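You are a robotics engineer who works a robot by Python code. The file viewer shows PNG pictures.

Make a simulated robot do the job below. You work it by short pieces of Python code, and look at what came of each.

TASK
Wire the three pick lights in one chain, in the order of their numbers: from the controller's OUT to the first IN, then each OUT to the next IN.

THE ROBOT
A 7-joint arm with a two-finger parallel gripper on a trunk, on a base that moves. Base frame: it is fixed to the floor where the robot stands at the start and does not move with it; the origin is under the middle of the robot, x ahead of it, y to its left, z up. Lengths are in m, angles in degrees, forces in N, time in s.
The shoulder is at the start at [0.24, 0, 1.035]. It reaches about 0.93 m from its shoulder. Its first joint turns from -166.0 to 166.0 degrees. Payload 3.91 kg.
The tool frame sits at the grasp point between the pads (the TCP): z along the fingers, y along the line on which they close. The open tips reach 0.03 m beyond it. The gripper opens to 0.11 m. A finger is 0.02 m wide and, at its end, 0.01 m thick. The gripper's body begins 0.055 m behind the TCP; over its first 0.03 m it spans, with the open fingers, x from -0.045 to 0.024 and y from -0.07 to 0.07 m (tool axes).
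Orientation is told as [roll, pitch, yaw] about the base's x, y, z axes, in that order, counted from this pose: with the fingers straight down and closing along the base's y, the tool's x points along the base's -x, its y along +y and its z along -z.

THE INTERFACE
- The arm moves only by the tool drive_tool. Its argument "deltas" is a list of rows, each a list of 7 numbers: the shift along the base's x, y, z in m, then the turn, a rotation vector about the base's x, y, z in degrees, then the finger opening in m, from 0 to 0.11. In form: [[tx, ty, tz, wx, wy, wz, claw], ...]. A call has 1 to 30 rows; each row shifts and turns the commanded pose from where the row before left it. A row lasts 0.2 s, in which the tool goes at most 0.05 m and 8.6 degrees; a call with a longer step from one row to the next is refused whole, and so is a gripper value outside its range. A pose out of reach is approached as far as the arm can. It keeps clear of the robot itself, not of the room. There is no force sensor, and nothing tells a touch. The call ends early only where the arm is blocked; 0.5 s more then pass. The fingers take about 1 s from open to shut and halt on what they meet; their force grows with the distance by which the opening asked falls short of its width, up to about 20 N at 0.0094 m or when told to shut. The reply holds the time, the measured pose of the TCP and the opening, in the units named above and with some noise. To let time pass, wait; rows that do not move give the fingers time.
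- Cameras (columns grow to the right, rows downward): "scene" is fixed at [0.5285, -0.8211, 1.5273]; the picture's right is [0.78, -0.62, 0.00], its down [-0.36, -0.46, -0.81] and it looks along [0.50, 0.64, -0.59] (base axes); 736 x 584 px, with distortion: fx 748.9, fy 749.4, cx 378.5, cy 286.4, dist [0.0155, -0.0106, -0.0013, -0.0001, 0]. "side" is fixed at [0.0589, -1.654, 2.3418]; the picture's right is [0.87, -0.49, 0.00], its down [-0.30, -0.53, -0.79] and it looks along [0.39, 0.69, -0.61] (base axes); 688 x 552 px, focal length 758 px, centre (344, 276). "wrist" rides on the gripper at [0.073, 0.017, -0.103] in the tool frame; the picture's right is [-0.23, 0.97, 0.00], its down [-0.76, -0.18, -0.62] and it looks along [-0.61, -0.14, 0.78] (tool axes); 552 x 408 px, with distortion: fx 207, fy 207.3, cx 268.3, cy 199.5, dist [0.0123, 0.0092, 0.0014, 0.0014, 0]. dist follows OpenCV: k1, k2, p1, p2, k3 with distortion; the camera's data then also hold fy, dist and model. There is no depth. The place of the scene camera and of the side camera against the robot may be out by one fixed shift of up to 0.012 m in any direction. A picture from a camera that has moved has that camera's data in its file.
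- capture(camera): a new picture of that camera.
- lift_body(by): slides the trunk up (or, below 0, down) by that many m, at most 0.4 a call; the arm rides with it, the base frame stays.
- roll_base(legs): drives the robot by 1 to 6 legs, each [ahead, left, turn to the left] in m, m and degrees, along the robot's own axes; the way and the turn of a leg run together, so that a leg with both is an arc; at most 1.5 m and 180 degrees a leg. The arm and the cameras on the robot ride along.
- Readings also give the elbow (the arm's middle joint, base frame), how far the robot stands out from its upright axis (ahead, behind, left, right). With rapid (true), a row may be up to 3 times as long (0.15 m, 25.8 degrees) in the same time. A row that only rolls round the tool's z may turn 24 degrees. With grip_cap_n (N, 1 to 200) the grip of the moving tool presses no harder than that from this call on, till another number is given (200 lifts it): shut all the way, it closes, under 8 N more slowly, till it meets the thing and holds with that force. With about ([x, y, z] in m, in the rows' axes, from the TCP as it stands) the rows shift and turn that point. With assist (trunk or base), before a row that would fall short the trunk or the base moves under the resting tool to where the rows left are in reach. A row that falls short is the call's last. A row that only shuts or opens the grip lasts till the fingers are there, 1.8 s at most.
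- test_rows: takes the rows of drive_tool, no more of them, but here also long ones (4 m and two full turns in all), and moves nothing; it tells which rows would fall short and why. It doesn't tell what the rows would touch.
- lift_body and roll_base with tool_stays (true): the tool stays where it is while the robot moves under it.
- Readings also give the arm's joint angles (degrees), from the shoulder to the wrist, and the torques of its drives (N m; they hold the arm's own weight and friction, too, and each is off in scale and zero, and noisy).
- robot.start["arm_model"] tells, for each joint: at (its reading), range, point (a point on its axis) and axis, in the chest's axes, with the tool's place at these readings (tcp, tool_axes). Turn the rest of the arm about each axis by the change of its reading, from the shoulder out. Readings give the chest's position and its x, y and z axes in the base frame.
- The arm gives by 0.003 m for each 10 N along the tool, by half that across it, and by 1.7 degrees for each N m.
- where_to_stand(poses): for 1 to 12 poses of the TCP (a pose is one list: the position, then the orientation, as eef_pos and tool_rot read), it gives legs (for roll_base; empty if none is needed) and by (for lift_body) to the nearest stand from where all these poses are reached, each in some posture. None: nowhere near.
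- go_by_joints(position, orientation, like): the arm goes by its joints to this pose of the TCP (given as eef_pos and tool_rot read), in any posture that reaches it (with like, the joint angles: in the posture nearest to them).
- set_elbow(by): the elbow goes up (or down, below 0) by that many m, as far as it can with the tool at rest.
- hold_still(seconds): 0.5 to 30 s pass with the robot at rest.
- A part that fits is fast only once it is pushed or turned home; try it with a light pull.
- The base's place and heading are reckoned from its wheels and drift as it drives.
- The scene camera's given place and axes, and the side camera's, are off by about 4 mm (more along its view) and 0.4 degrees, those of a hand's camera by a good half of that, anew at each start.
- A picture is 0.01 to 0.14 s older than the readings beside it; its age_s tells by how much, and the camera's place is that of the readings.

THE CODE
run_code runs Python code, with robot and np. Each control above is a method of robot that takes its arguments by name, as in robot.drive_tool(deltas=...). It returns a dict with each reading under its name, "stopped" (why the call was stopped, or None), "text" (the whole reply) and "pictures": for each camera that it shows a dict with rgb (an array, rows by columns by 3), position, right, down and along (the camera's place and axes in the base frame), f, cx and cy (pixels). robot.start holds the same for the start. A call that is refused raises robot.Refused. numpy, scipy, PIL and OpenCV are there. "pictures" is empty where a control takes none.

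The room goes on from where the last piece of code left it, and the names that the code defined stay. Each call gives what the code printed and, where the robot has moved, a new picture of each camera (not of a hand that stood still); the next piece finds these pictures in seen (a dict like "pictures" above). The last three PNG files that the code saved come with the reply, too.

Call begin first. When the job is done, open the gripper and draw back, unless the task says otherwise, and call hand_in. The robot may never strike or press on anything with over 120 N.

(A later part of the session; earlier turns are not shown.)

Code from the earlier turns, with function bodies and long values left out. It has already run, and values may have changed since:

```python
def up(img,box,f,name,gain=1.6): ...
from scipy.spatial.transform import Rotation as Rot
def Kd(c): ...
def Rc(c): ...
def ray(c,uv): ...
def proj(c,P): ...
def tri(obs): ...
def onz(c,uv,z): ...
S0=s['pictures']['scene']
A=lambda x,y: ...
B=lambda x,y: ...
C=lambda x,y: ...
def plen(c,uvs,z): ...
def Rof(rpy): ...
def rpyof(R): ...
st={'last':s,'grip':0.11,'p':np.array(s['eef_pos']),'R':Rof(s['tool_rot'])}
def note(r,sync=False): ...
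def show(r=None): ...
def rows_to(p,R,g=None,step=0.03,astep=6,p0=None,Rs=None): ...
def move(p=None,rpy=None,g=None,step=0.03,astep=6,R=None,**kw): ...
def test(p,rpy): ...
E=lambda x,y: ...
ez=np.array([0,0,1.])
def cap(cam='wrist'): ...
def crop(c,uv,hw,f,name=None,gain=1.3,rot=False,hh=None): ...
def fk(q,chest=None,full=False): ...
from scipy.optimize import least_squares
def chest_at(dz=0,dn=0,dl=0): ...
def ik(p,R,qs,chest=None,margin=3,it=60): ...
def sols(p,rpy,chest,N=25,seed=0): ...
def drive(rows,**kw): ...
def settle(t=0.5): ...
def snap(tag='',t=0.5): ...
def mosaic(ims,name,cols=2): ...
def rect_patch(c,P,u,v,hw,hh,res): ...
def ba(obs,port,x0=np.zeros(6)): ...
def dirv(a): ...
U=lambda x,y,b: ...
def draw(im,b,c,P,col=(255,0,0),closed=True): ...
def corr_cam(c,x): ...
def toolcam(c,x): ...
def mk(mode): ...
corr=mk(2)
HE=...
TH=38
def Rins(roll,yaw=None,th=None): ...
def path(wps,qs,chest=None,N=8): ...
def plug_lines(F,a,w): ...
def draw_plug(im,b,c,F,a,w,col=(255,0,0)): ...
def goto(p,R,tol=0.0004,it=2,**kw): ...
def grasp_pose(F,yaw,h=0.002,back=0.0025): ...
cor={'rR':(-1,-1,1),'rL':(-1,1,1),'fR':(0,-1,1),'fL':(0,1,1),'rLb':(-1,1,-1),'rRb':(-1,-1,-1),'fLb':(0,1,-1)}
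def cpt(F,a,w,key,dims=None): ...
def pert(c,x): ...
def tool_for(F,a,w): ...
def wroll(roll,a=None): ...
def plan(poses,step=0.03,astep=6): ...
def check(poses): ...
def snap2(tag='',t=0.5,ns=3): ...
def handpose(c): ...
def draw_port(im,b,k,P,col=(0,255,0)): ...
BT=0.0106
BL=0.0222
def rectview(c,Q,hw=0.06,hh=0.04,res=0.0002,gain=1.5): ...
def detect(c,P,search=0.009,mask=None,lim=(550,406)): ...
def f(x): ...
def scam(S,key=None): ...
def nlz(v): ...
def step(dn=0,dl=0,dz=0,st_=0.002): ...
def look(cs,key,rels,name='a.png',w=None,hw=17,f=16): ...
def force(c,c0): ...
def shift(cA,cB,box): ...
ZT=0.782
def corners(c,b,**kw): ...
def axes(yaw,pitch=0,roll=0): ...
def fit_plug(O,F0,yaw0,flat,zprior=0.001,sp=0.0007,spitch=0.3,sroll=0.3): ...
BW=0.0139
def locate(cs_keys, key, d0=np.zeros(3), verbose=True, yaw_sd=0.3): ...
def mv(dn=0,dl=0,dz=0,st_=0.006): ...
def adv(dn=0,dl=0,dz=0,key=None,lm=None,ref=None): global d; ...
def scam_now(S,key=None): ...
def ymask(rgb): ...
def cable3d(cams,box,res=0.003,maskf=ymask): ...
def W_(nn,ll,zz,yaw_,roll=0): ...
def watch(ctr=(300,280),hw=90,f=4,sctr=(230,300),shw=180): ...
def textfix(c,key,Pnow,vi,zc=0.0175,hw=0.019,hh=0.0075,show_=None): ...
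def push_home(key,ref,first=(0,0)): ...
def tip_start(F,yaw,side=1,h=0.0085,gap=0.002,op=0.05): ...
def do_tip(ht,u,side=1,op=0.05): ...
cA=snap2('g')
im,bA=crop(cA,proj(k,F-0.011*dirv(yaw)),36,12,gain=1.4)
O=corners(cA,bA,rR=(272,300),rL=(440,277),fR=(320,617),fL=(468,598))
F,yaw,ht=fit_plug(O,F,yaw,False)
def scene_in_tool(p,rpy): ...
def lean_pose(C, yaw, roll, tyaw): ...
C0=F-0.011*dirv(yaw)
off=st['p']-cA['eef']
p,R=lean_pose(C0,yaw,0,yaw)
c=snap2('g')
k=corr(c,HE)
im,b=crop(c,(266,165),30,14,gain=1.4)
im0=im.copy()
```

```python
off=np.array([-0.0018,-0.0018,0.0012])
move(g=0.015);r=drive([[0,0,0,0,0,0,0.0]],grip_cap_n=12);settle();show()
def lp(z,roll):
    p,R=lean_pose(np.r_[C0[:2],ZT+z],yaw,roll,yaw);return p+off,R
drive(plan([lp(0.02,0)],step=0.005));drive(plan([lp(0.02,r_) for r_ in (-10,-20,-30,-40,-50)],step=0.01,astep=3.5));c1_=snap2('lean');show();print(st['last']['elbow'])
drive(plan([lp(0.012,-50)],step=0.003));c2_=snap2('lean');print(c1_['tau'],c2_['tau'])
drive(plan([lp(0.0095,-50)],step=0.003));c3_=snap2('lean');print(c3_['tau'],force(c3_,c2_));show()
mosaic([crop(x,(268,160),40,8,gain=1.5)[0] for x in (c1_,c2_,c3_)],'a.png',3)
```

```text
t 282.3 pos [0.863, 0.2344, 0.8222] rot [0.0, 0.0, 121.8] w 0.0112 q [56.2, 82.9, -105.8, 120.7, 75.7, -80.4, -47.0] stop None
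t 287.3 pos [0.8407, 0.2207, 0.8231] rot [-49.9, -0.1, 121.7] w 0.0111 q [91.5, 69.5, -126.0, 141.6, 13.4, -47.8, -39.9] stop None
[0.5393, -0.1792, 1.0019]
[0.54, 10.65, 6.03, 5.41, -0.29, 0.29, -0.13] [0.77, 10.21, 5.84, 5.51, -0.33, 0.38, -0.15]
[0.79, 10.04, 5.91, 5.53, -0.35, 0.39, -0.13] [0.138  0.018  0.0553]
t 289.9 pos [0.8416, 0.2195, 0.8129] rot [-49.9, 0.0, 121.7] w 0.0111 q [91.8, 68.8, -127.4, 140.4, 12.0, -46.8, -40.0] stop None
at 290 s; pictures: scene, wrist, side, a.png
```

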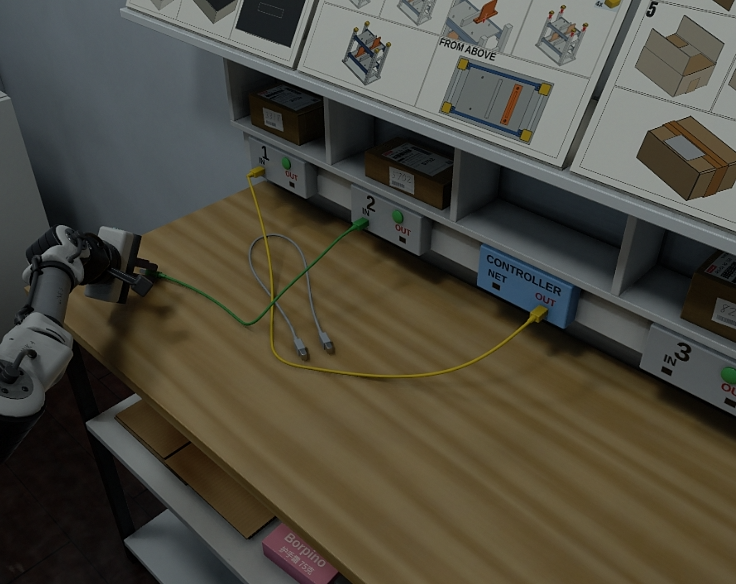

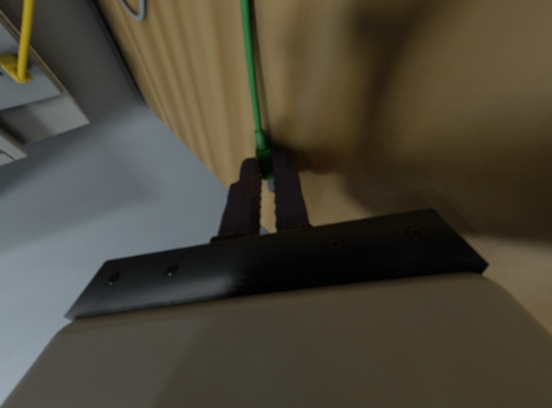

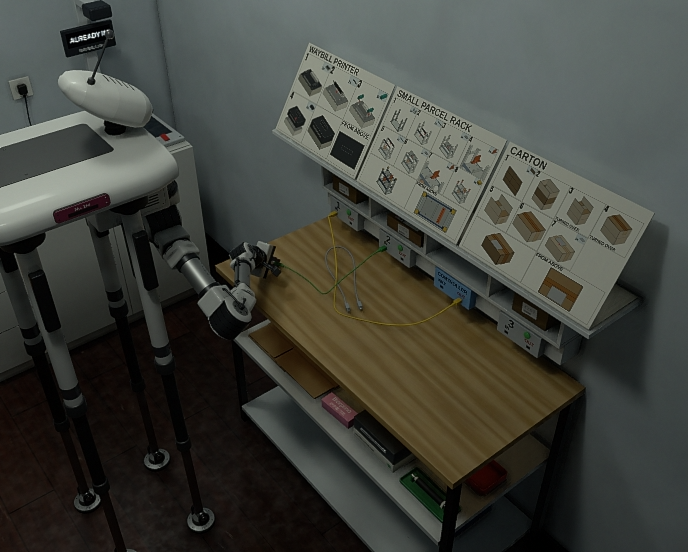

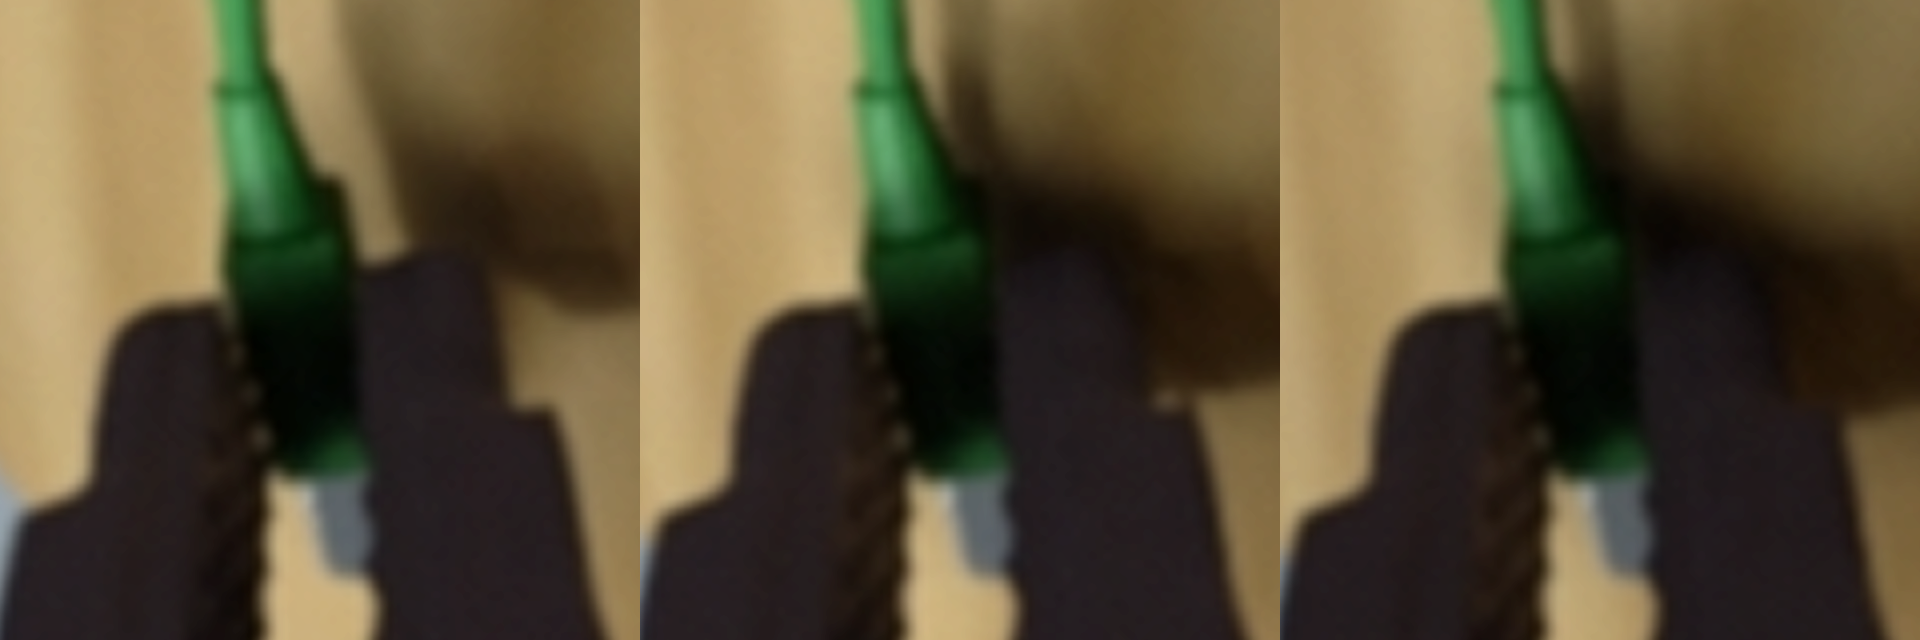

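```python
drive(plan([lp(0.0085,-50)],step=0.003));c4_=snap2('lean');print(c4_['tau'],force(c4_,c2_))
yt=st['R'][:,1].copy();hz=-st['R'][:,2]*np.array([1,1,0]);hz/=np.linalg.norm(hz)
move(st['p']-0.0012*yt,g=0.0148);settle(0.7);c5_=snap2('lean');show()
move(st['p']+0.02*hz+0.001*ez,step=0.003);c6_=snap2('lean')
move(st['p']+0.04*ez,step=0.015)
move(np.r_[C0[:2],0.87],[0,-3,yaw],g=0.034,astep=5);cA=snap2('g');show()
mosaic([crop(x,(268,150),40,8,gain=1.5)[0] for x in (c4_,c5_,c6_)],'b.png',3)
k=corr(cA,HE);im,bA=crop(cA,proj(k,C0),36,12,'a.png',gain=1.4);print(bA)
```

```text
[0.83, 10.09, 5.49, 5.19, -0.29, 0.28, -0.15] [ 0.298   0.0318 -0.9059]
t 292.6 pos [0.843, 0.2208, 0.8122] rot [-50.2, 0.0, 121.9] w 0.0143 q [91.8, 68.5, -127.4, 140.3, 11.7, -46.6, -40.0] stop None
t 299.3 pos [0.8646, 0.2354, 0.8687] rot [0.0, -3.1, 121.8] w 0.0338 q [57.0, 90.1, -101.9, 122.0, 86.1, -77.9, -48.7] stop None
(231, 95, 12)
at 299 s; pictures: scene, wrist, side, b.png, a.png
```

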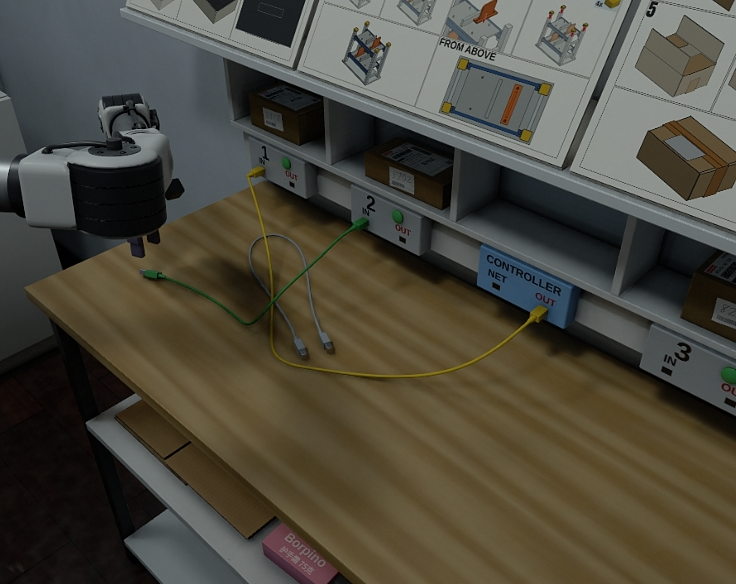

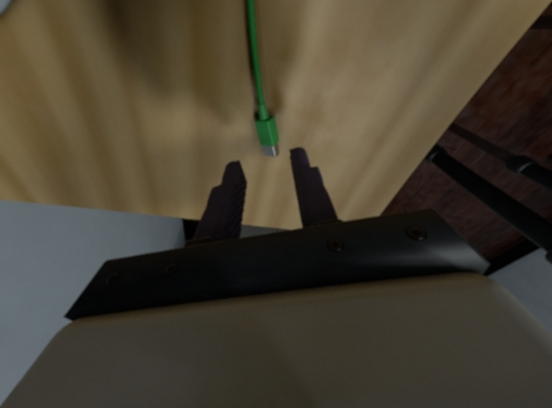

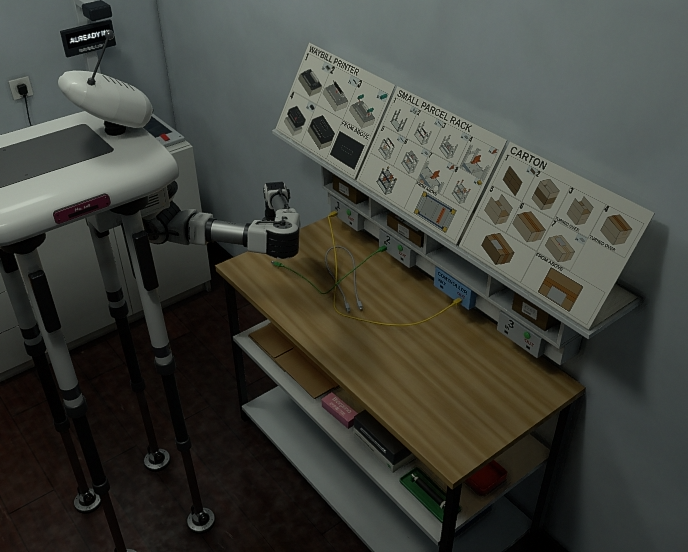

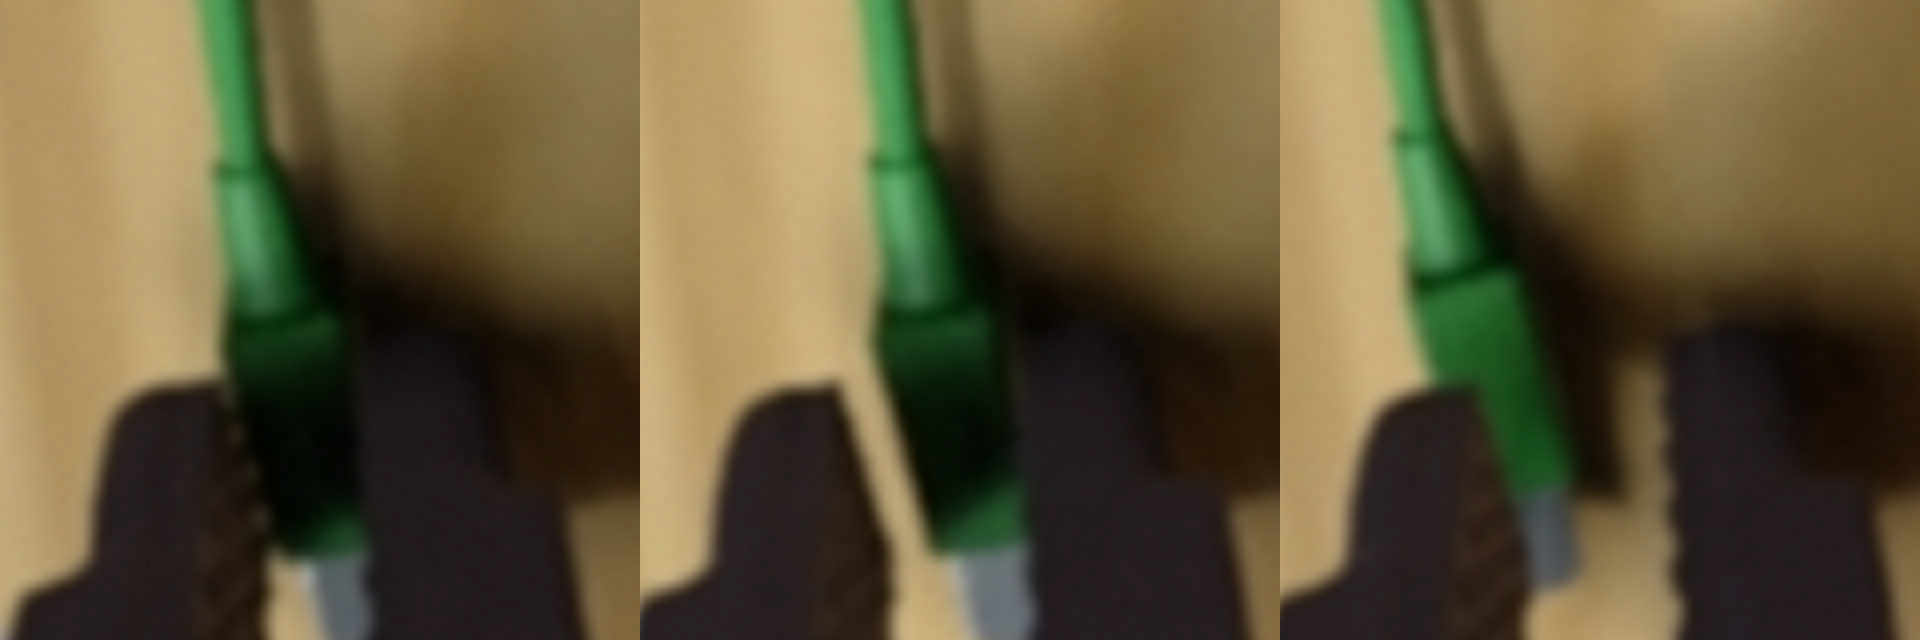

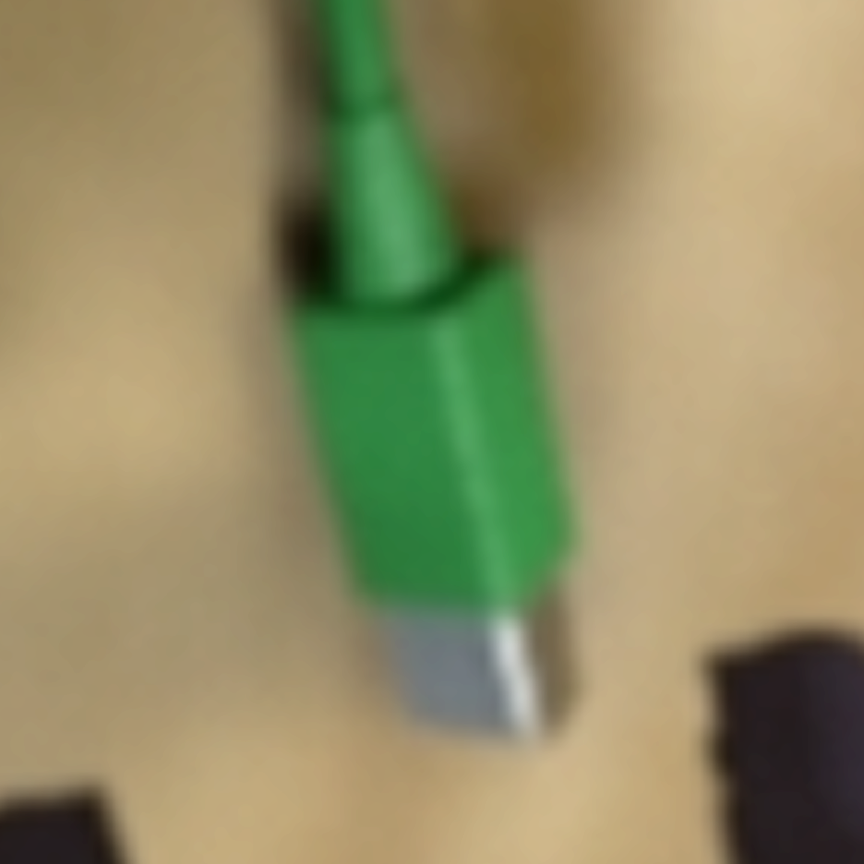

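```python
def fit_roll(O,F0,yaw0,roll0):
    c=O[0][0];k=corr(c,HE)
    def f(x):
        a,upv=axes(x[3]*1e3,0,x[4]*1e3);res=[]
        for _,nm,u in O: res+=list((proj(k,cpt(x[:3],a,upv,nm,(BL,BW,BT)))-np.array(u))/0.4)
        r_=np.radians(abs(x[4]*1e3));return res+[(x[2]-ZT-BW/2*np.cos(r_)-BT/2*np.sin(r_))/0.0007]
    o=least_squares(f,np.r_[F0,yaw0*1e-3,roll0*1e-3],x_scale=1e-3);print(o.x[:3],o.x[3:]*1e3,np.sqrt(np.mean(o.fun**2)));return o.x[:3],o.x[3]*1e3,o.x[4]*1e3
O=corners(cA,bA,rRb=(293,308),rR=(435,318),rL=(525,252),fR=(505,618),fL=(580,548))
F,yaw,rl=fit_roll(O,F,yaw,-45)
C0=F-0.011*dirv(yaw);u=dirv(yaw+90)
def touch_down(p,R,z0,zmin,thr=1.0):
    move(np.r_[p[:2],z0],R=R,step=0.008);mv(0,0,-1);ref=snap('t');z=z0-0.001
    while z>zmin:
        z-=0.001;move(np.r_[p[:2],z],R=R);x=snap('t');Fz=force(x,ref)[2];print(round(z-off[2]-0.03-ZT,4),round(Fz,2),end='; ')
        if Fz<-thr: break
    return z,ref
move(np.r_[(C0+off)[:2],0.85],[0,0,yaw],g=0.0);settle(0.8)
z,ref=touch_down(C0+off+0.001*u,Rof([0,0,yaw]),ZT+0.03+0.0225+off[2],ZT+0.03+0.0152+off[2])
c=snap2('t');crop(c,(268,160),40,10,'a.png',gain=1.8)
```

```text
[0.8576 0.2414 0.7904] [120.8872 -51.7151] 0.6609714818686778
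0.0205 -0.35; 0.0195 -0.58; 0.0185 -0.36; 0.0175 -0.32; 0.0165 -0.17; 0.0155 -0.87; 0.0145 -3.22;
at 311 s; pictures: scene, wrist, side, a.png
```

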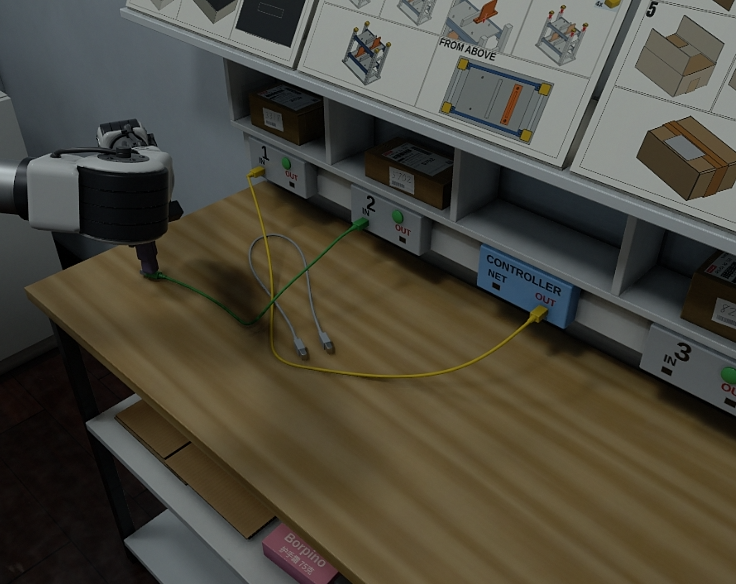

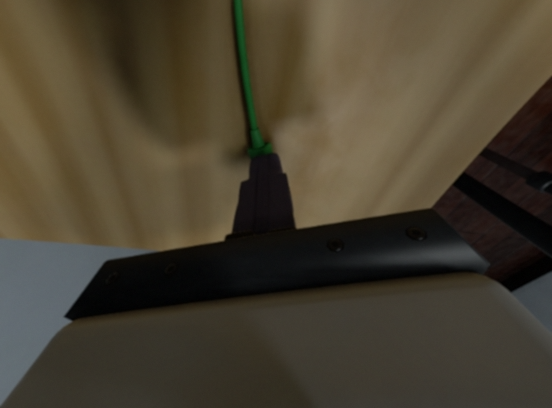

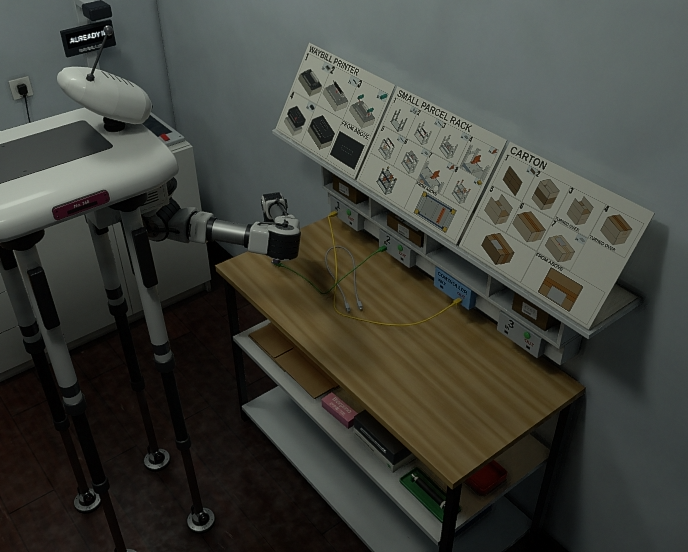

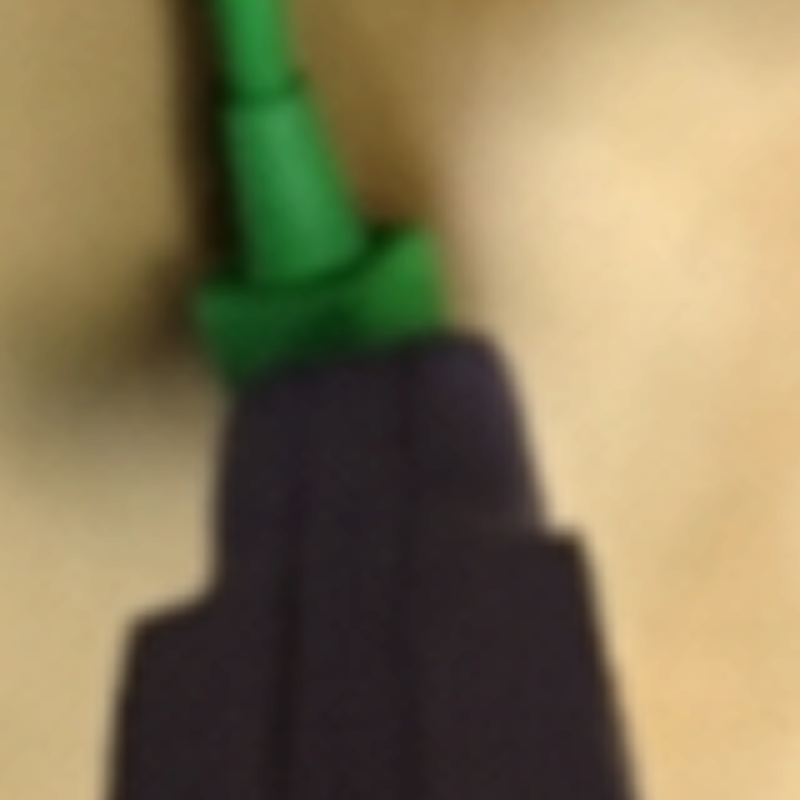

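```python
p0=st['p'].copy();R=st['R']
for a,b_ in [(1.6,-0.2),(4.4,-1.4),(6.8,-3.1),(9.2,-5.6)]:
    drive(plan([(p0+u*a*1e-3+ez*b_*1e-3,R)],step=0.001));x=snap('t');print(a,b_,force(x,ref))
c=x
move(st['p']+0.03*ez,step=0.01);move(np.r_[(C0+0.005*u)[:2],0.865],[0,-3,yaw],g=0.034);cA=snap2('g');show()
k=corr(cA,HE);im,bA=crop(cA,proj(k,C0+0.005*u),36,12,gain=1.4);print(bA)
mosaic([crop(c,(268,160),36,12,gain=1.6)[0],im],'a.png')
```

```text
1.6 -0.2 [ 0.2066 -0.0971 -0.6574]
4.4 -1.4 [-0.0592 -0.0054 -0.6567]
6.8 -3.1 [-0.1411  0.1478 -0.3754]
9.2 -5.6 [-1.3386 -0.086  -3.13  ]
t 318.6 pos [0.8606, 0.2308, 0.8617] rot [0.2, -2.6, 121.0] w 0.0338 q [57.5, 90.1, -103.1, 122.7, 85.0, -77.2, -47.4] stop None
(231, 101, 12)
at 319 s; pictures: scene, wrist, side, a.png
```

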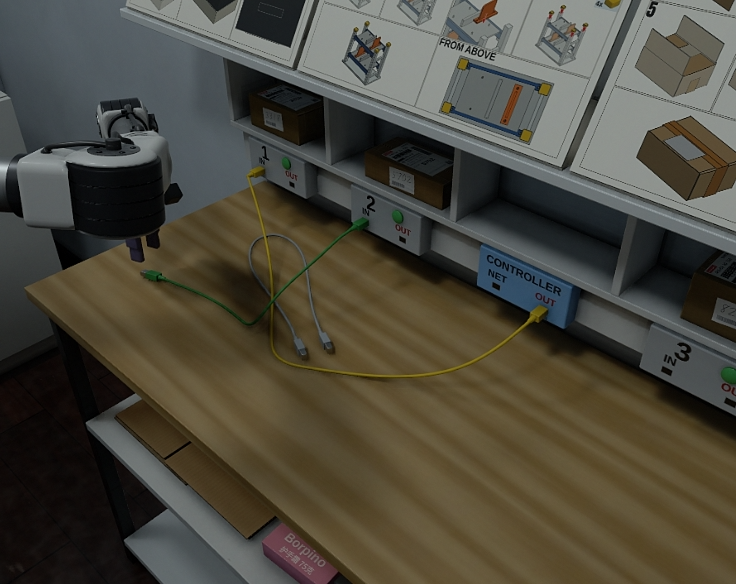

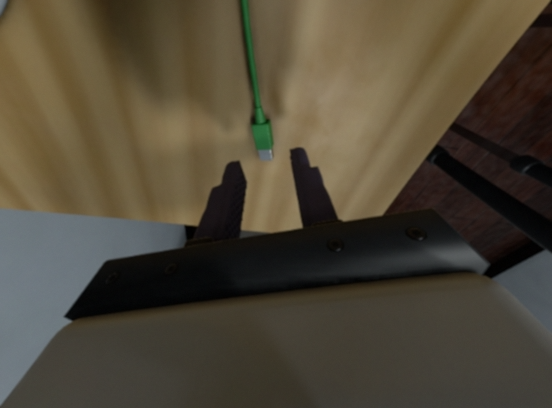

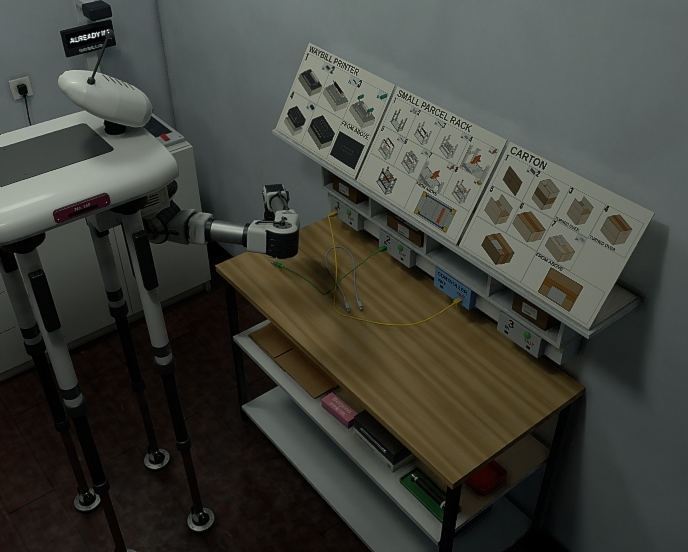

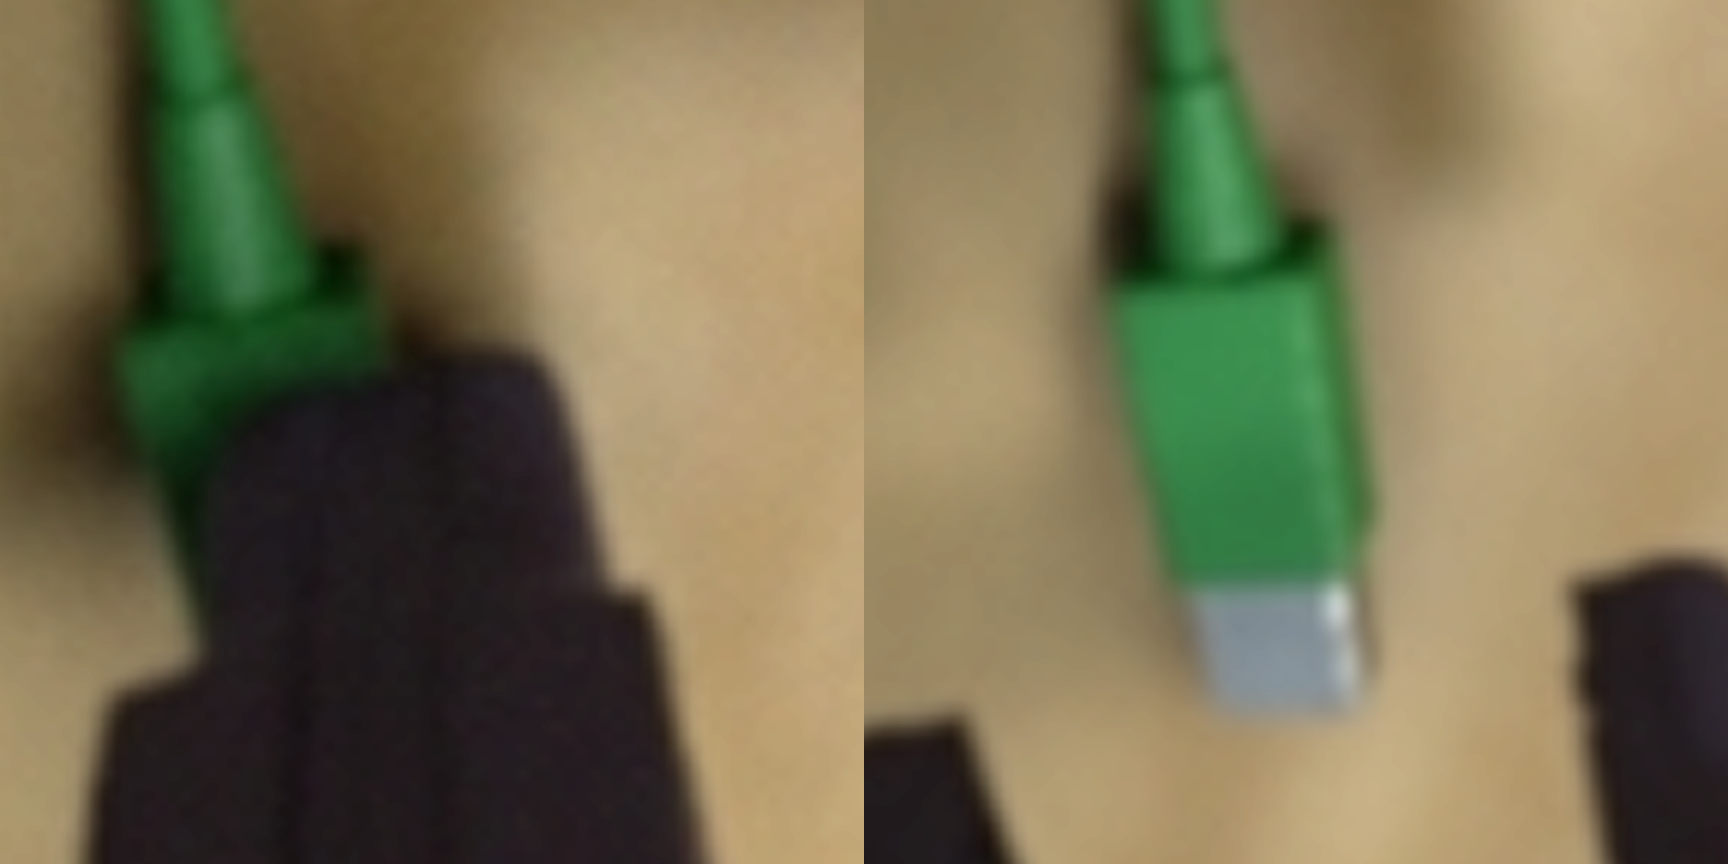

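```python
O=corners(cA,bA,rRb=(250,288),rR=(440,275),rL=(468,222),fR=(478,580),fL=(512,525))+[(cA,'fRb',U(312,585,bA))]
cor['fRb']=(0,-1,-1)
F,yaw,rl=fit_roll(O,F,yaw,-75)
def grasp_rolled(F,yaw,rr,op,h=0.001,back=0.0025):
    a=dirv(yaw);R=Rot.from_rotvec(a*np.radians(rr)).as_matrix()@Rof([0,-TH,yaw]);upv=wroll(rr,a)
    th=np.radians(TH);dd=0.03*np.sin(th)+0.01*np.cos(th)+back;low=0.03*np.cos(th)+0.01*np.sin(th)
    s_=low+(ZT+h+(op/2+0.0065)*abs(np.sin(np.radians(rr)))-F[2])/np.cos(np.radians(rr))
    print('lowest corner below plug axis',(low-s_)*1e3)
    return F-a*dd+upv*s_-R[:,1]*0.0004,R
rr=rl+90
pg,Rg=grasp_rolled(F,yaw,rr,0.021)
ps=[(pg+off+0.05*ez,Rg),(pg+off+0.018*wroll(rr,dirv(yaw)),Rg)];print(check(ps))
st['grip']=0.021
drive(plan(ps),grip_cap_n=200);c=snap2('g');show();print(st['p']-c['eef'])
k=corr(c,HE);im,b=crop(c,proj(k,F-0.008*dirv(yaw)),30,14,gain=1.6);im0=im.copy();a_,w_=axes(yaw,0,rl);draw_plug(im,b,k,F,a_,w_);mosaic([im0,im],'a.png');print(b)
```

```text
[0.8579 0.2392 0.7886] [115.7439 -76.6433] 1.1528073121306832
lowest corner below plug axis 1.758992110387731
every row is in reach
t 321.4 pos [0.8805, 0.2193, 0.8339] rot [17.2, -36.8, 105.6] w 0.0211 q [62.7, 73.9, -99.9, 99.0, 112.8, -81.9, -69.8] stop None
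[-0.0019 -0.0031  0.0006]
(232, 107, 14)
at 321 s; pictures: scene, wrist, side, a.png
```

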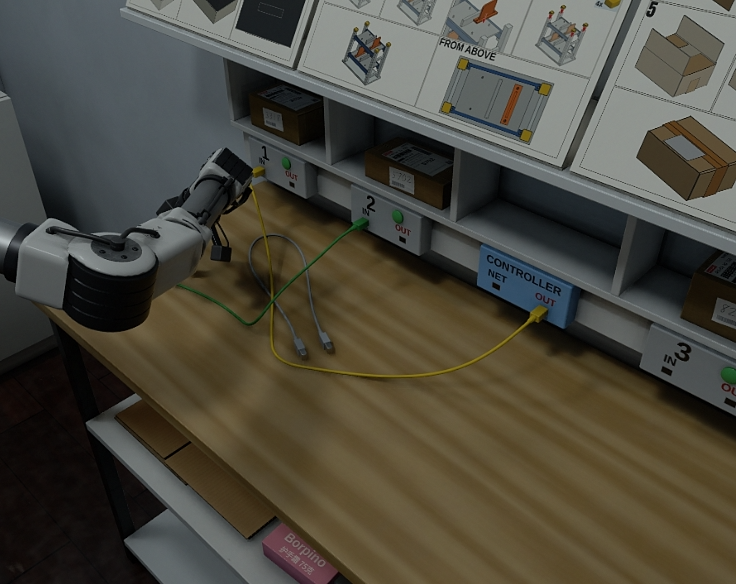

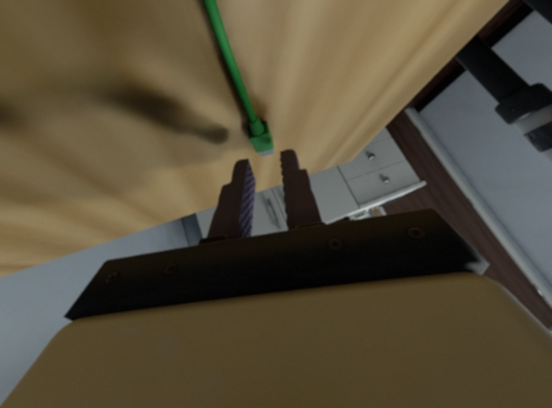

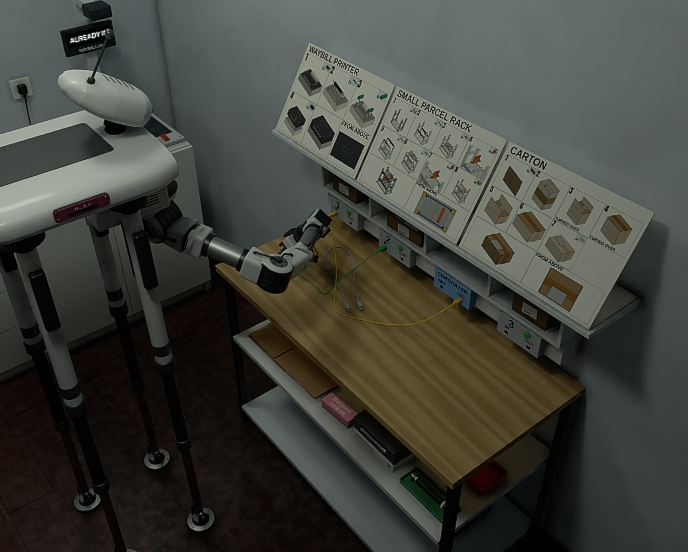

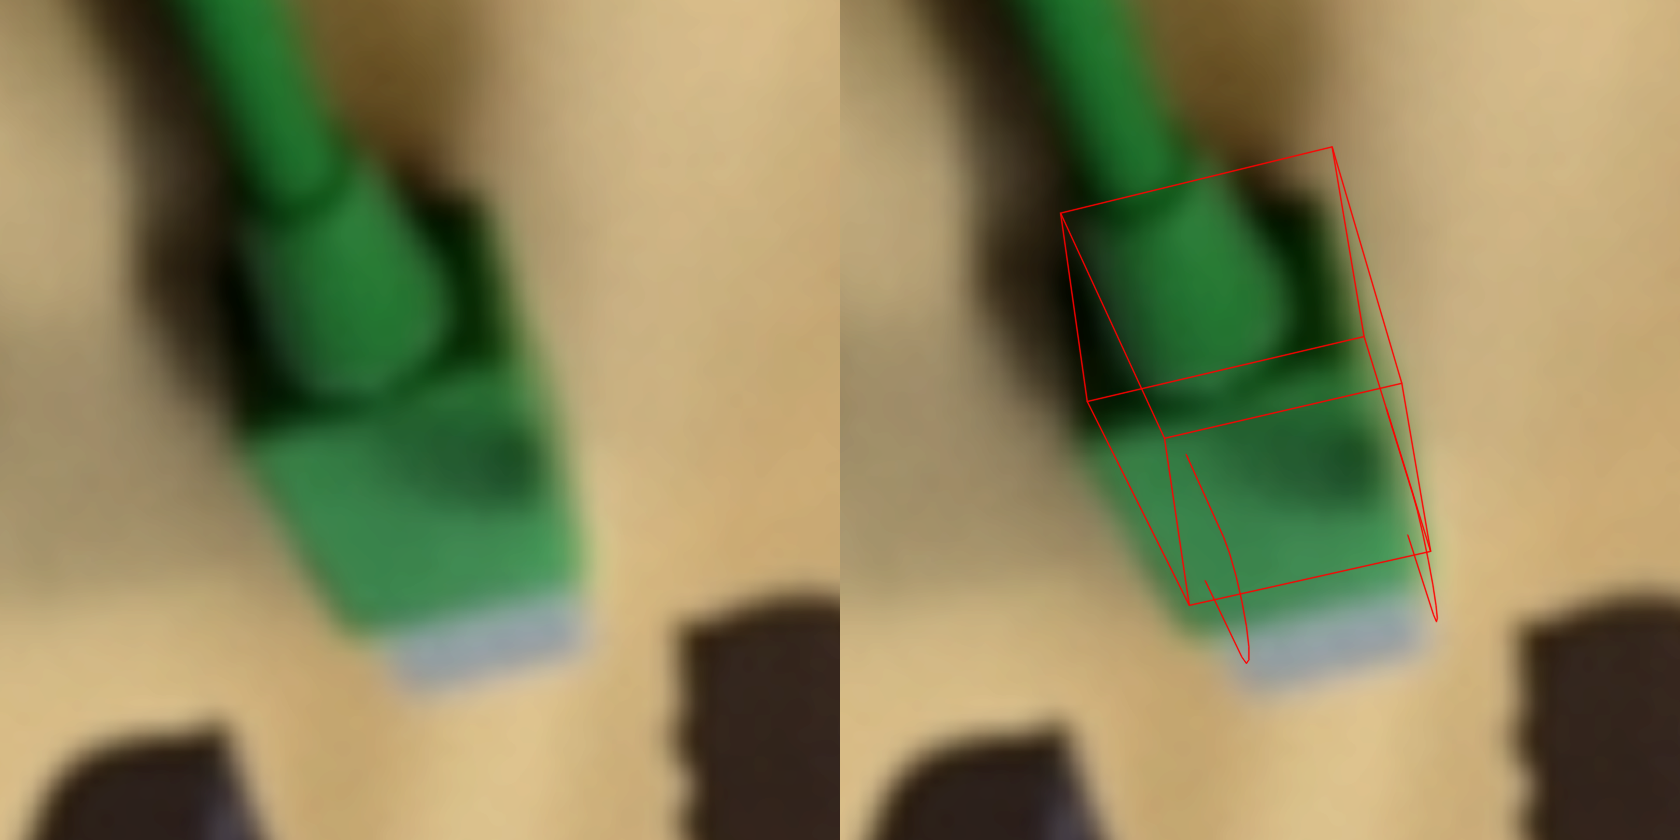

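```python
O=corners(cA,bA,rR=(250,288),rL=(442,275),fR=(312,585),fL=(482,580))+corners(c,b,rR=(243,440),rL=(518,365),fR=(347,642),fL=(590,582))
F,yaw,ht=fit_plug(O,F,yaw,True,zprior=0.003,sroll=40,spitch=1);print(ht)
Rm=Rof(c['rpy']);upw=Rm@ht[2];rr=np.degrees(np.arctan2(-upw@dirv(yaw+90),upw[2]));print(rr)
pg,Rg=grasp_rolled(F,yaw,rr,0.021,h=0.001+(F[2]-0.7886)*0.5)
move(pg+(off+st['p']-c['eef'])/2,R=Rg,step=0.005);cB=snap2('g');show();print(force(cB,c))
k=corr(cB,HE);im,bB=crop(cB,(266,165),30,14,gain=1.6);im0=im.copy();a_,u_=axes(yaw,0,rr);draw_plug(im,bB,k,F,a_,np.cross(u_,a_));mosaic([im0,im],'a.png');print(bB)
```

```text
F [0.8583 0.239  0.79  ] ypr [116.0441   0.5067  12.2792] rms 0.5326531765344416 last view shift [-0.3804 -0.432  -0.4807]
(array([0.0057, 0.0001, 0.0523]), array([-0.793 ,  0.001 ,  0.6093]), array([-0.609 ,  0.0251, -0.7927]))
12.25851033109421
lowest corner below plug axis 2.759628702251181
t 323.0 pos [0.8763, 0.2161, 0.8163] rot [15.6, -36.9, 106.3] w 0.0211 q [63.9, 72.3, -101.2, 99.3, 110.8, -80.8, -71.2] stop None
[-0.0104  0.185  -0.0477]
(236, 135, 14)
at 323 s; pictures: scene, wrist, side, a.png
```

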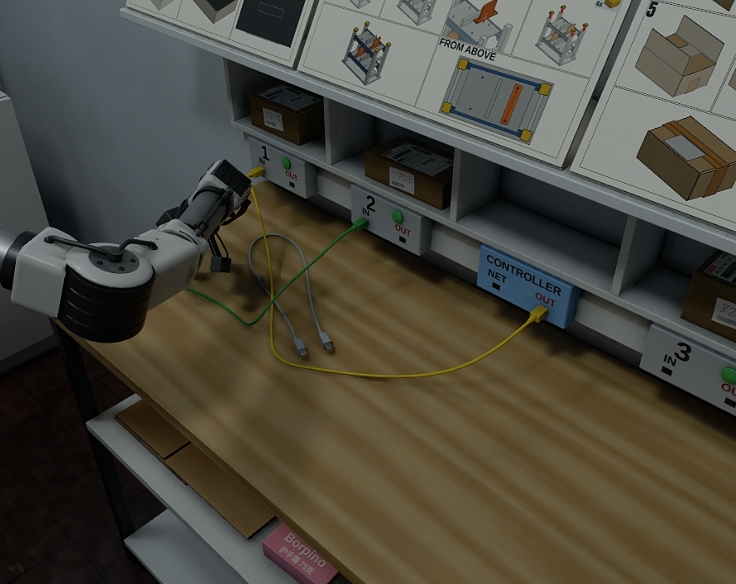

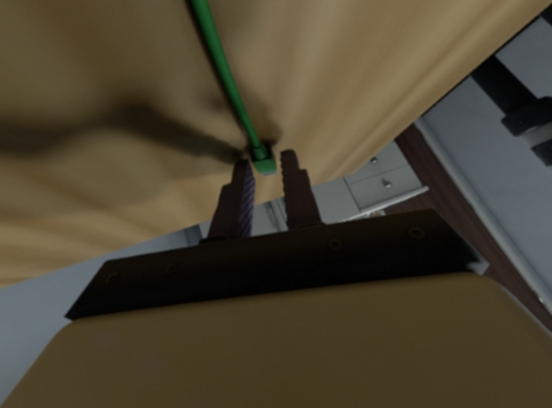

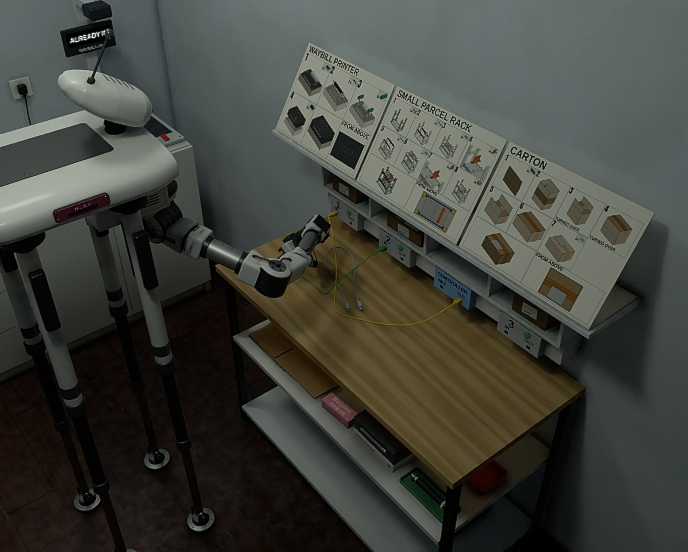

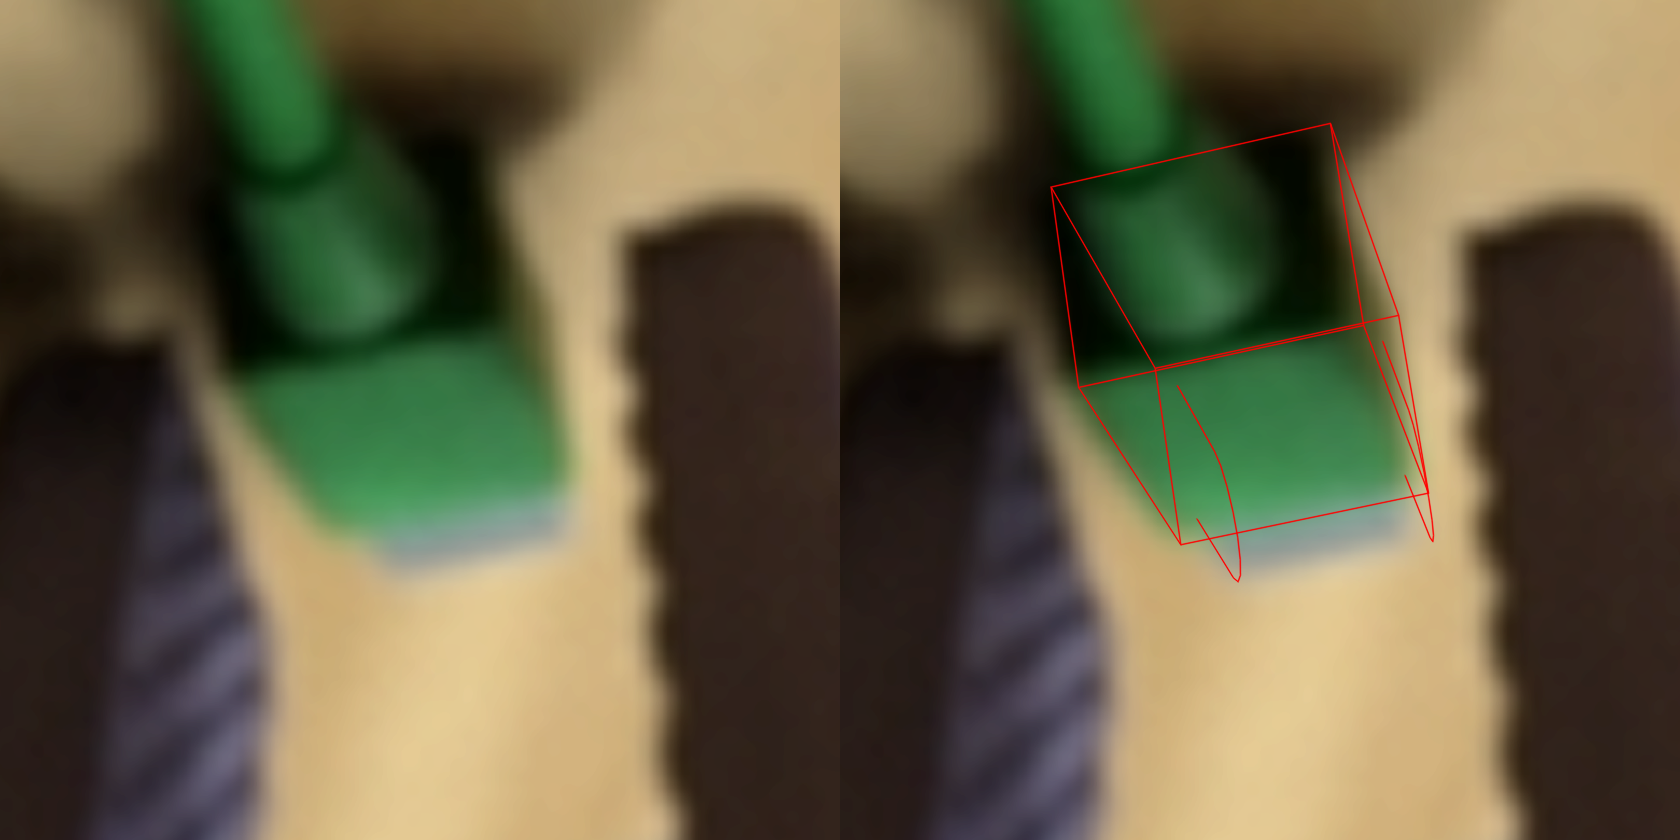

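```python
move(st['p']-0.001*wroll(rr,dirv(yaw))-0.0007*st['R'][:,1]);cB2=snap2('g');print(force(cB2,cB))
r=drive([[0,0,0,0,0,0,0.0]]);cC=snap2('g');show();print(force(cC,cB))
move(st['p']+0.04*ez,step=0.01);cD=snap2('g');show()
O+=corners(cB,bB,rR=(225,382),rL=(512,325),fR=(330,542),fL=(575,487))
F,yaw,ht=fit_plug(O,F,yaw,True,zprior=0.003,sroll=40,spitch=1);print(ht)
hand={'F':(ht[0]+0.001*ht[2])*np.array([1,0,1])+np.array([0,0.0005,0]),'a':ht[1]*np.array([1,0,1]),'w':np.array([0,1.,0])};hand['a']/=np.linalg.norm(hand['a']);print(hand)
ims=[]
for x in (cC,cD):
    im,b=crop(x,(266,165),24,16,gain=1.8);ims.append(im.copy());draw_plug(im,b,corr(x,HE),*handpose(x));ims.append(im)
mosaic(ims,'a.png',2);print(b)
```

```text
[-0.1465  0.1153 -0.1769]
t 325.1 pos [0.8765, 0.2168, 0.8154] rot [15.8, -37.0, 106.9] w 0.0144 q [63.5, 73.1, -101.8, 99.1, 111.5, -80.3, -71.9] stop None
[-0.2561  0.1138  0.044 ]
t 326.8 pos [0.8763, 0.216, 0.8544] rot [15.7, -37.0, 106.8] w 0.0144 q [64.0, 75.2, -98.2, 101.7, 113.7, -82.7, -68.9] stop None
F [0.8585 0.2391 0.7898] ypr [116.0296   0.222   12.3524] rms 0.48494504485205964 last view shift [-0.2811 -0.1293  0.1376]
(array([-0.0057, -0.0001,  0.039 ]), array([-0.7903,  0.0043,  0.6127]), array([-0.6127,  0.0012, -0.7903]))
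{'F': array([-0.0063,  0.0005,  0.0382]), 'a': array([-0.7903,  0.    ,  0.6127]), 'w': array([0., 1., 0.])}
(242, 141, 16)
at 327 s; pictures: scene, wrist, side, a.png
```

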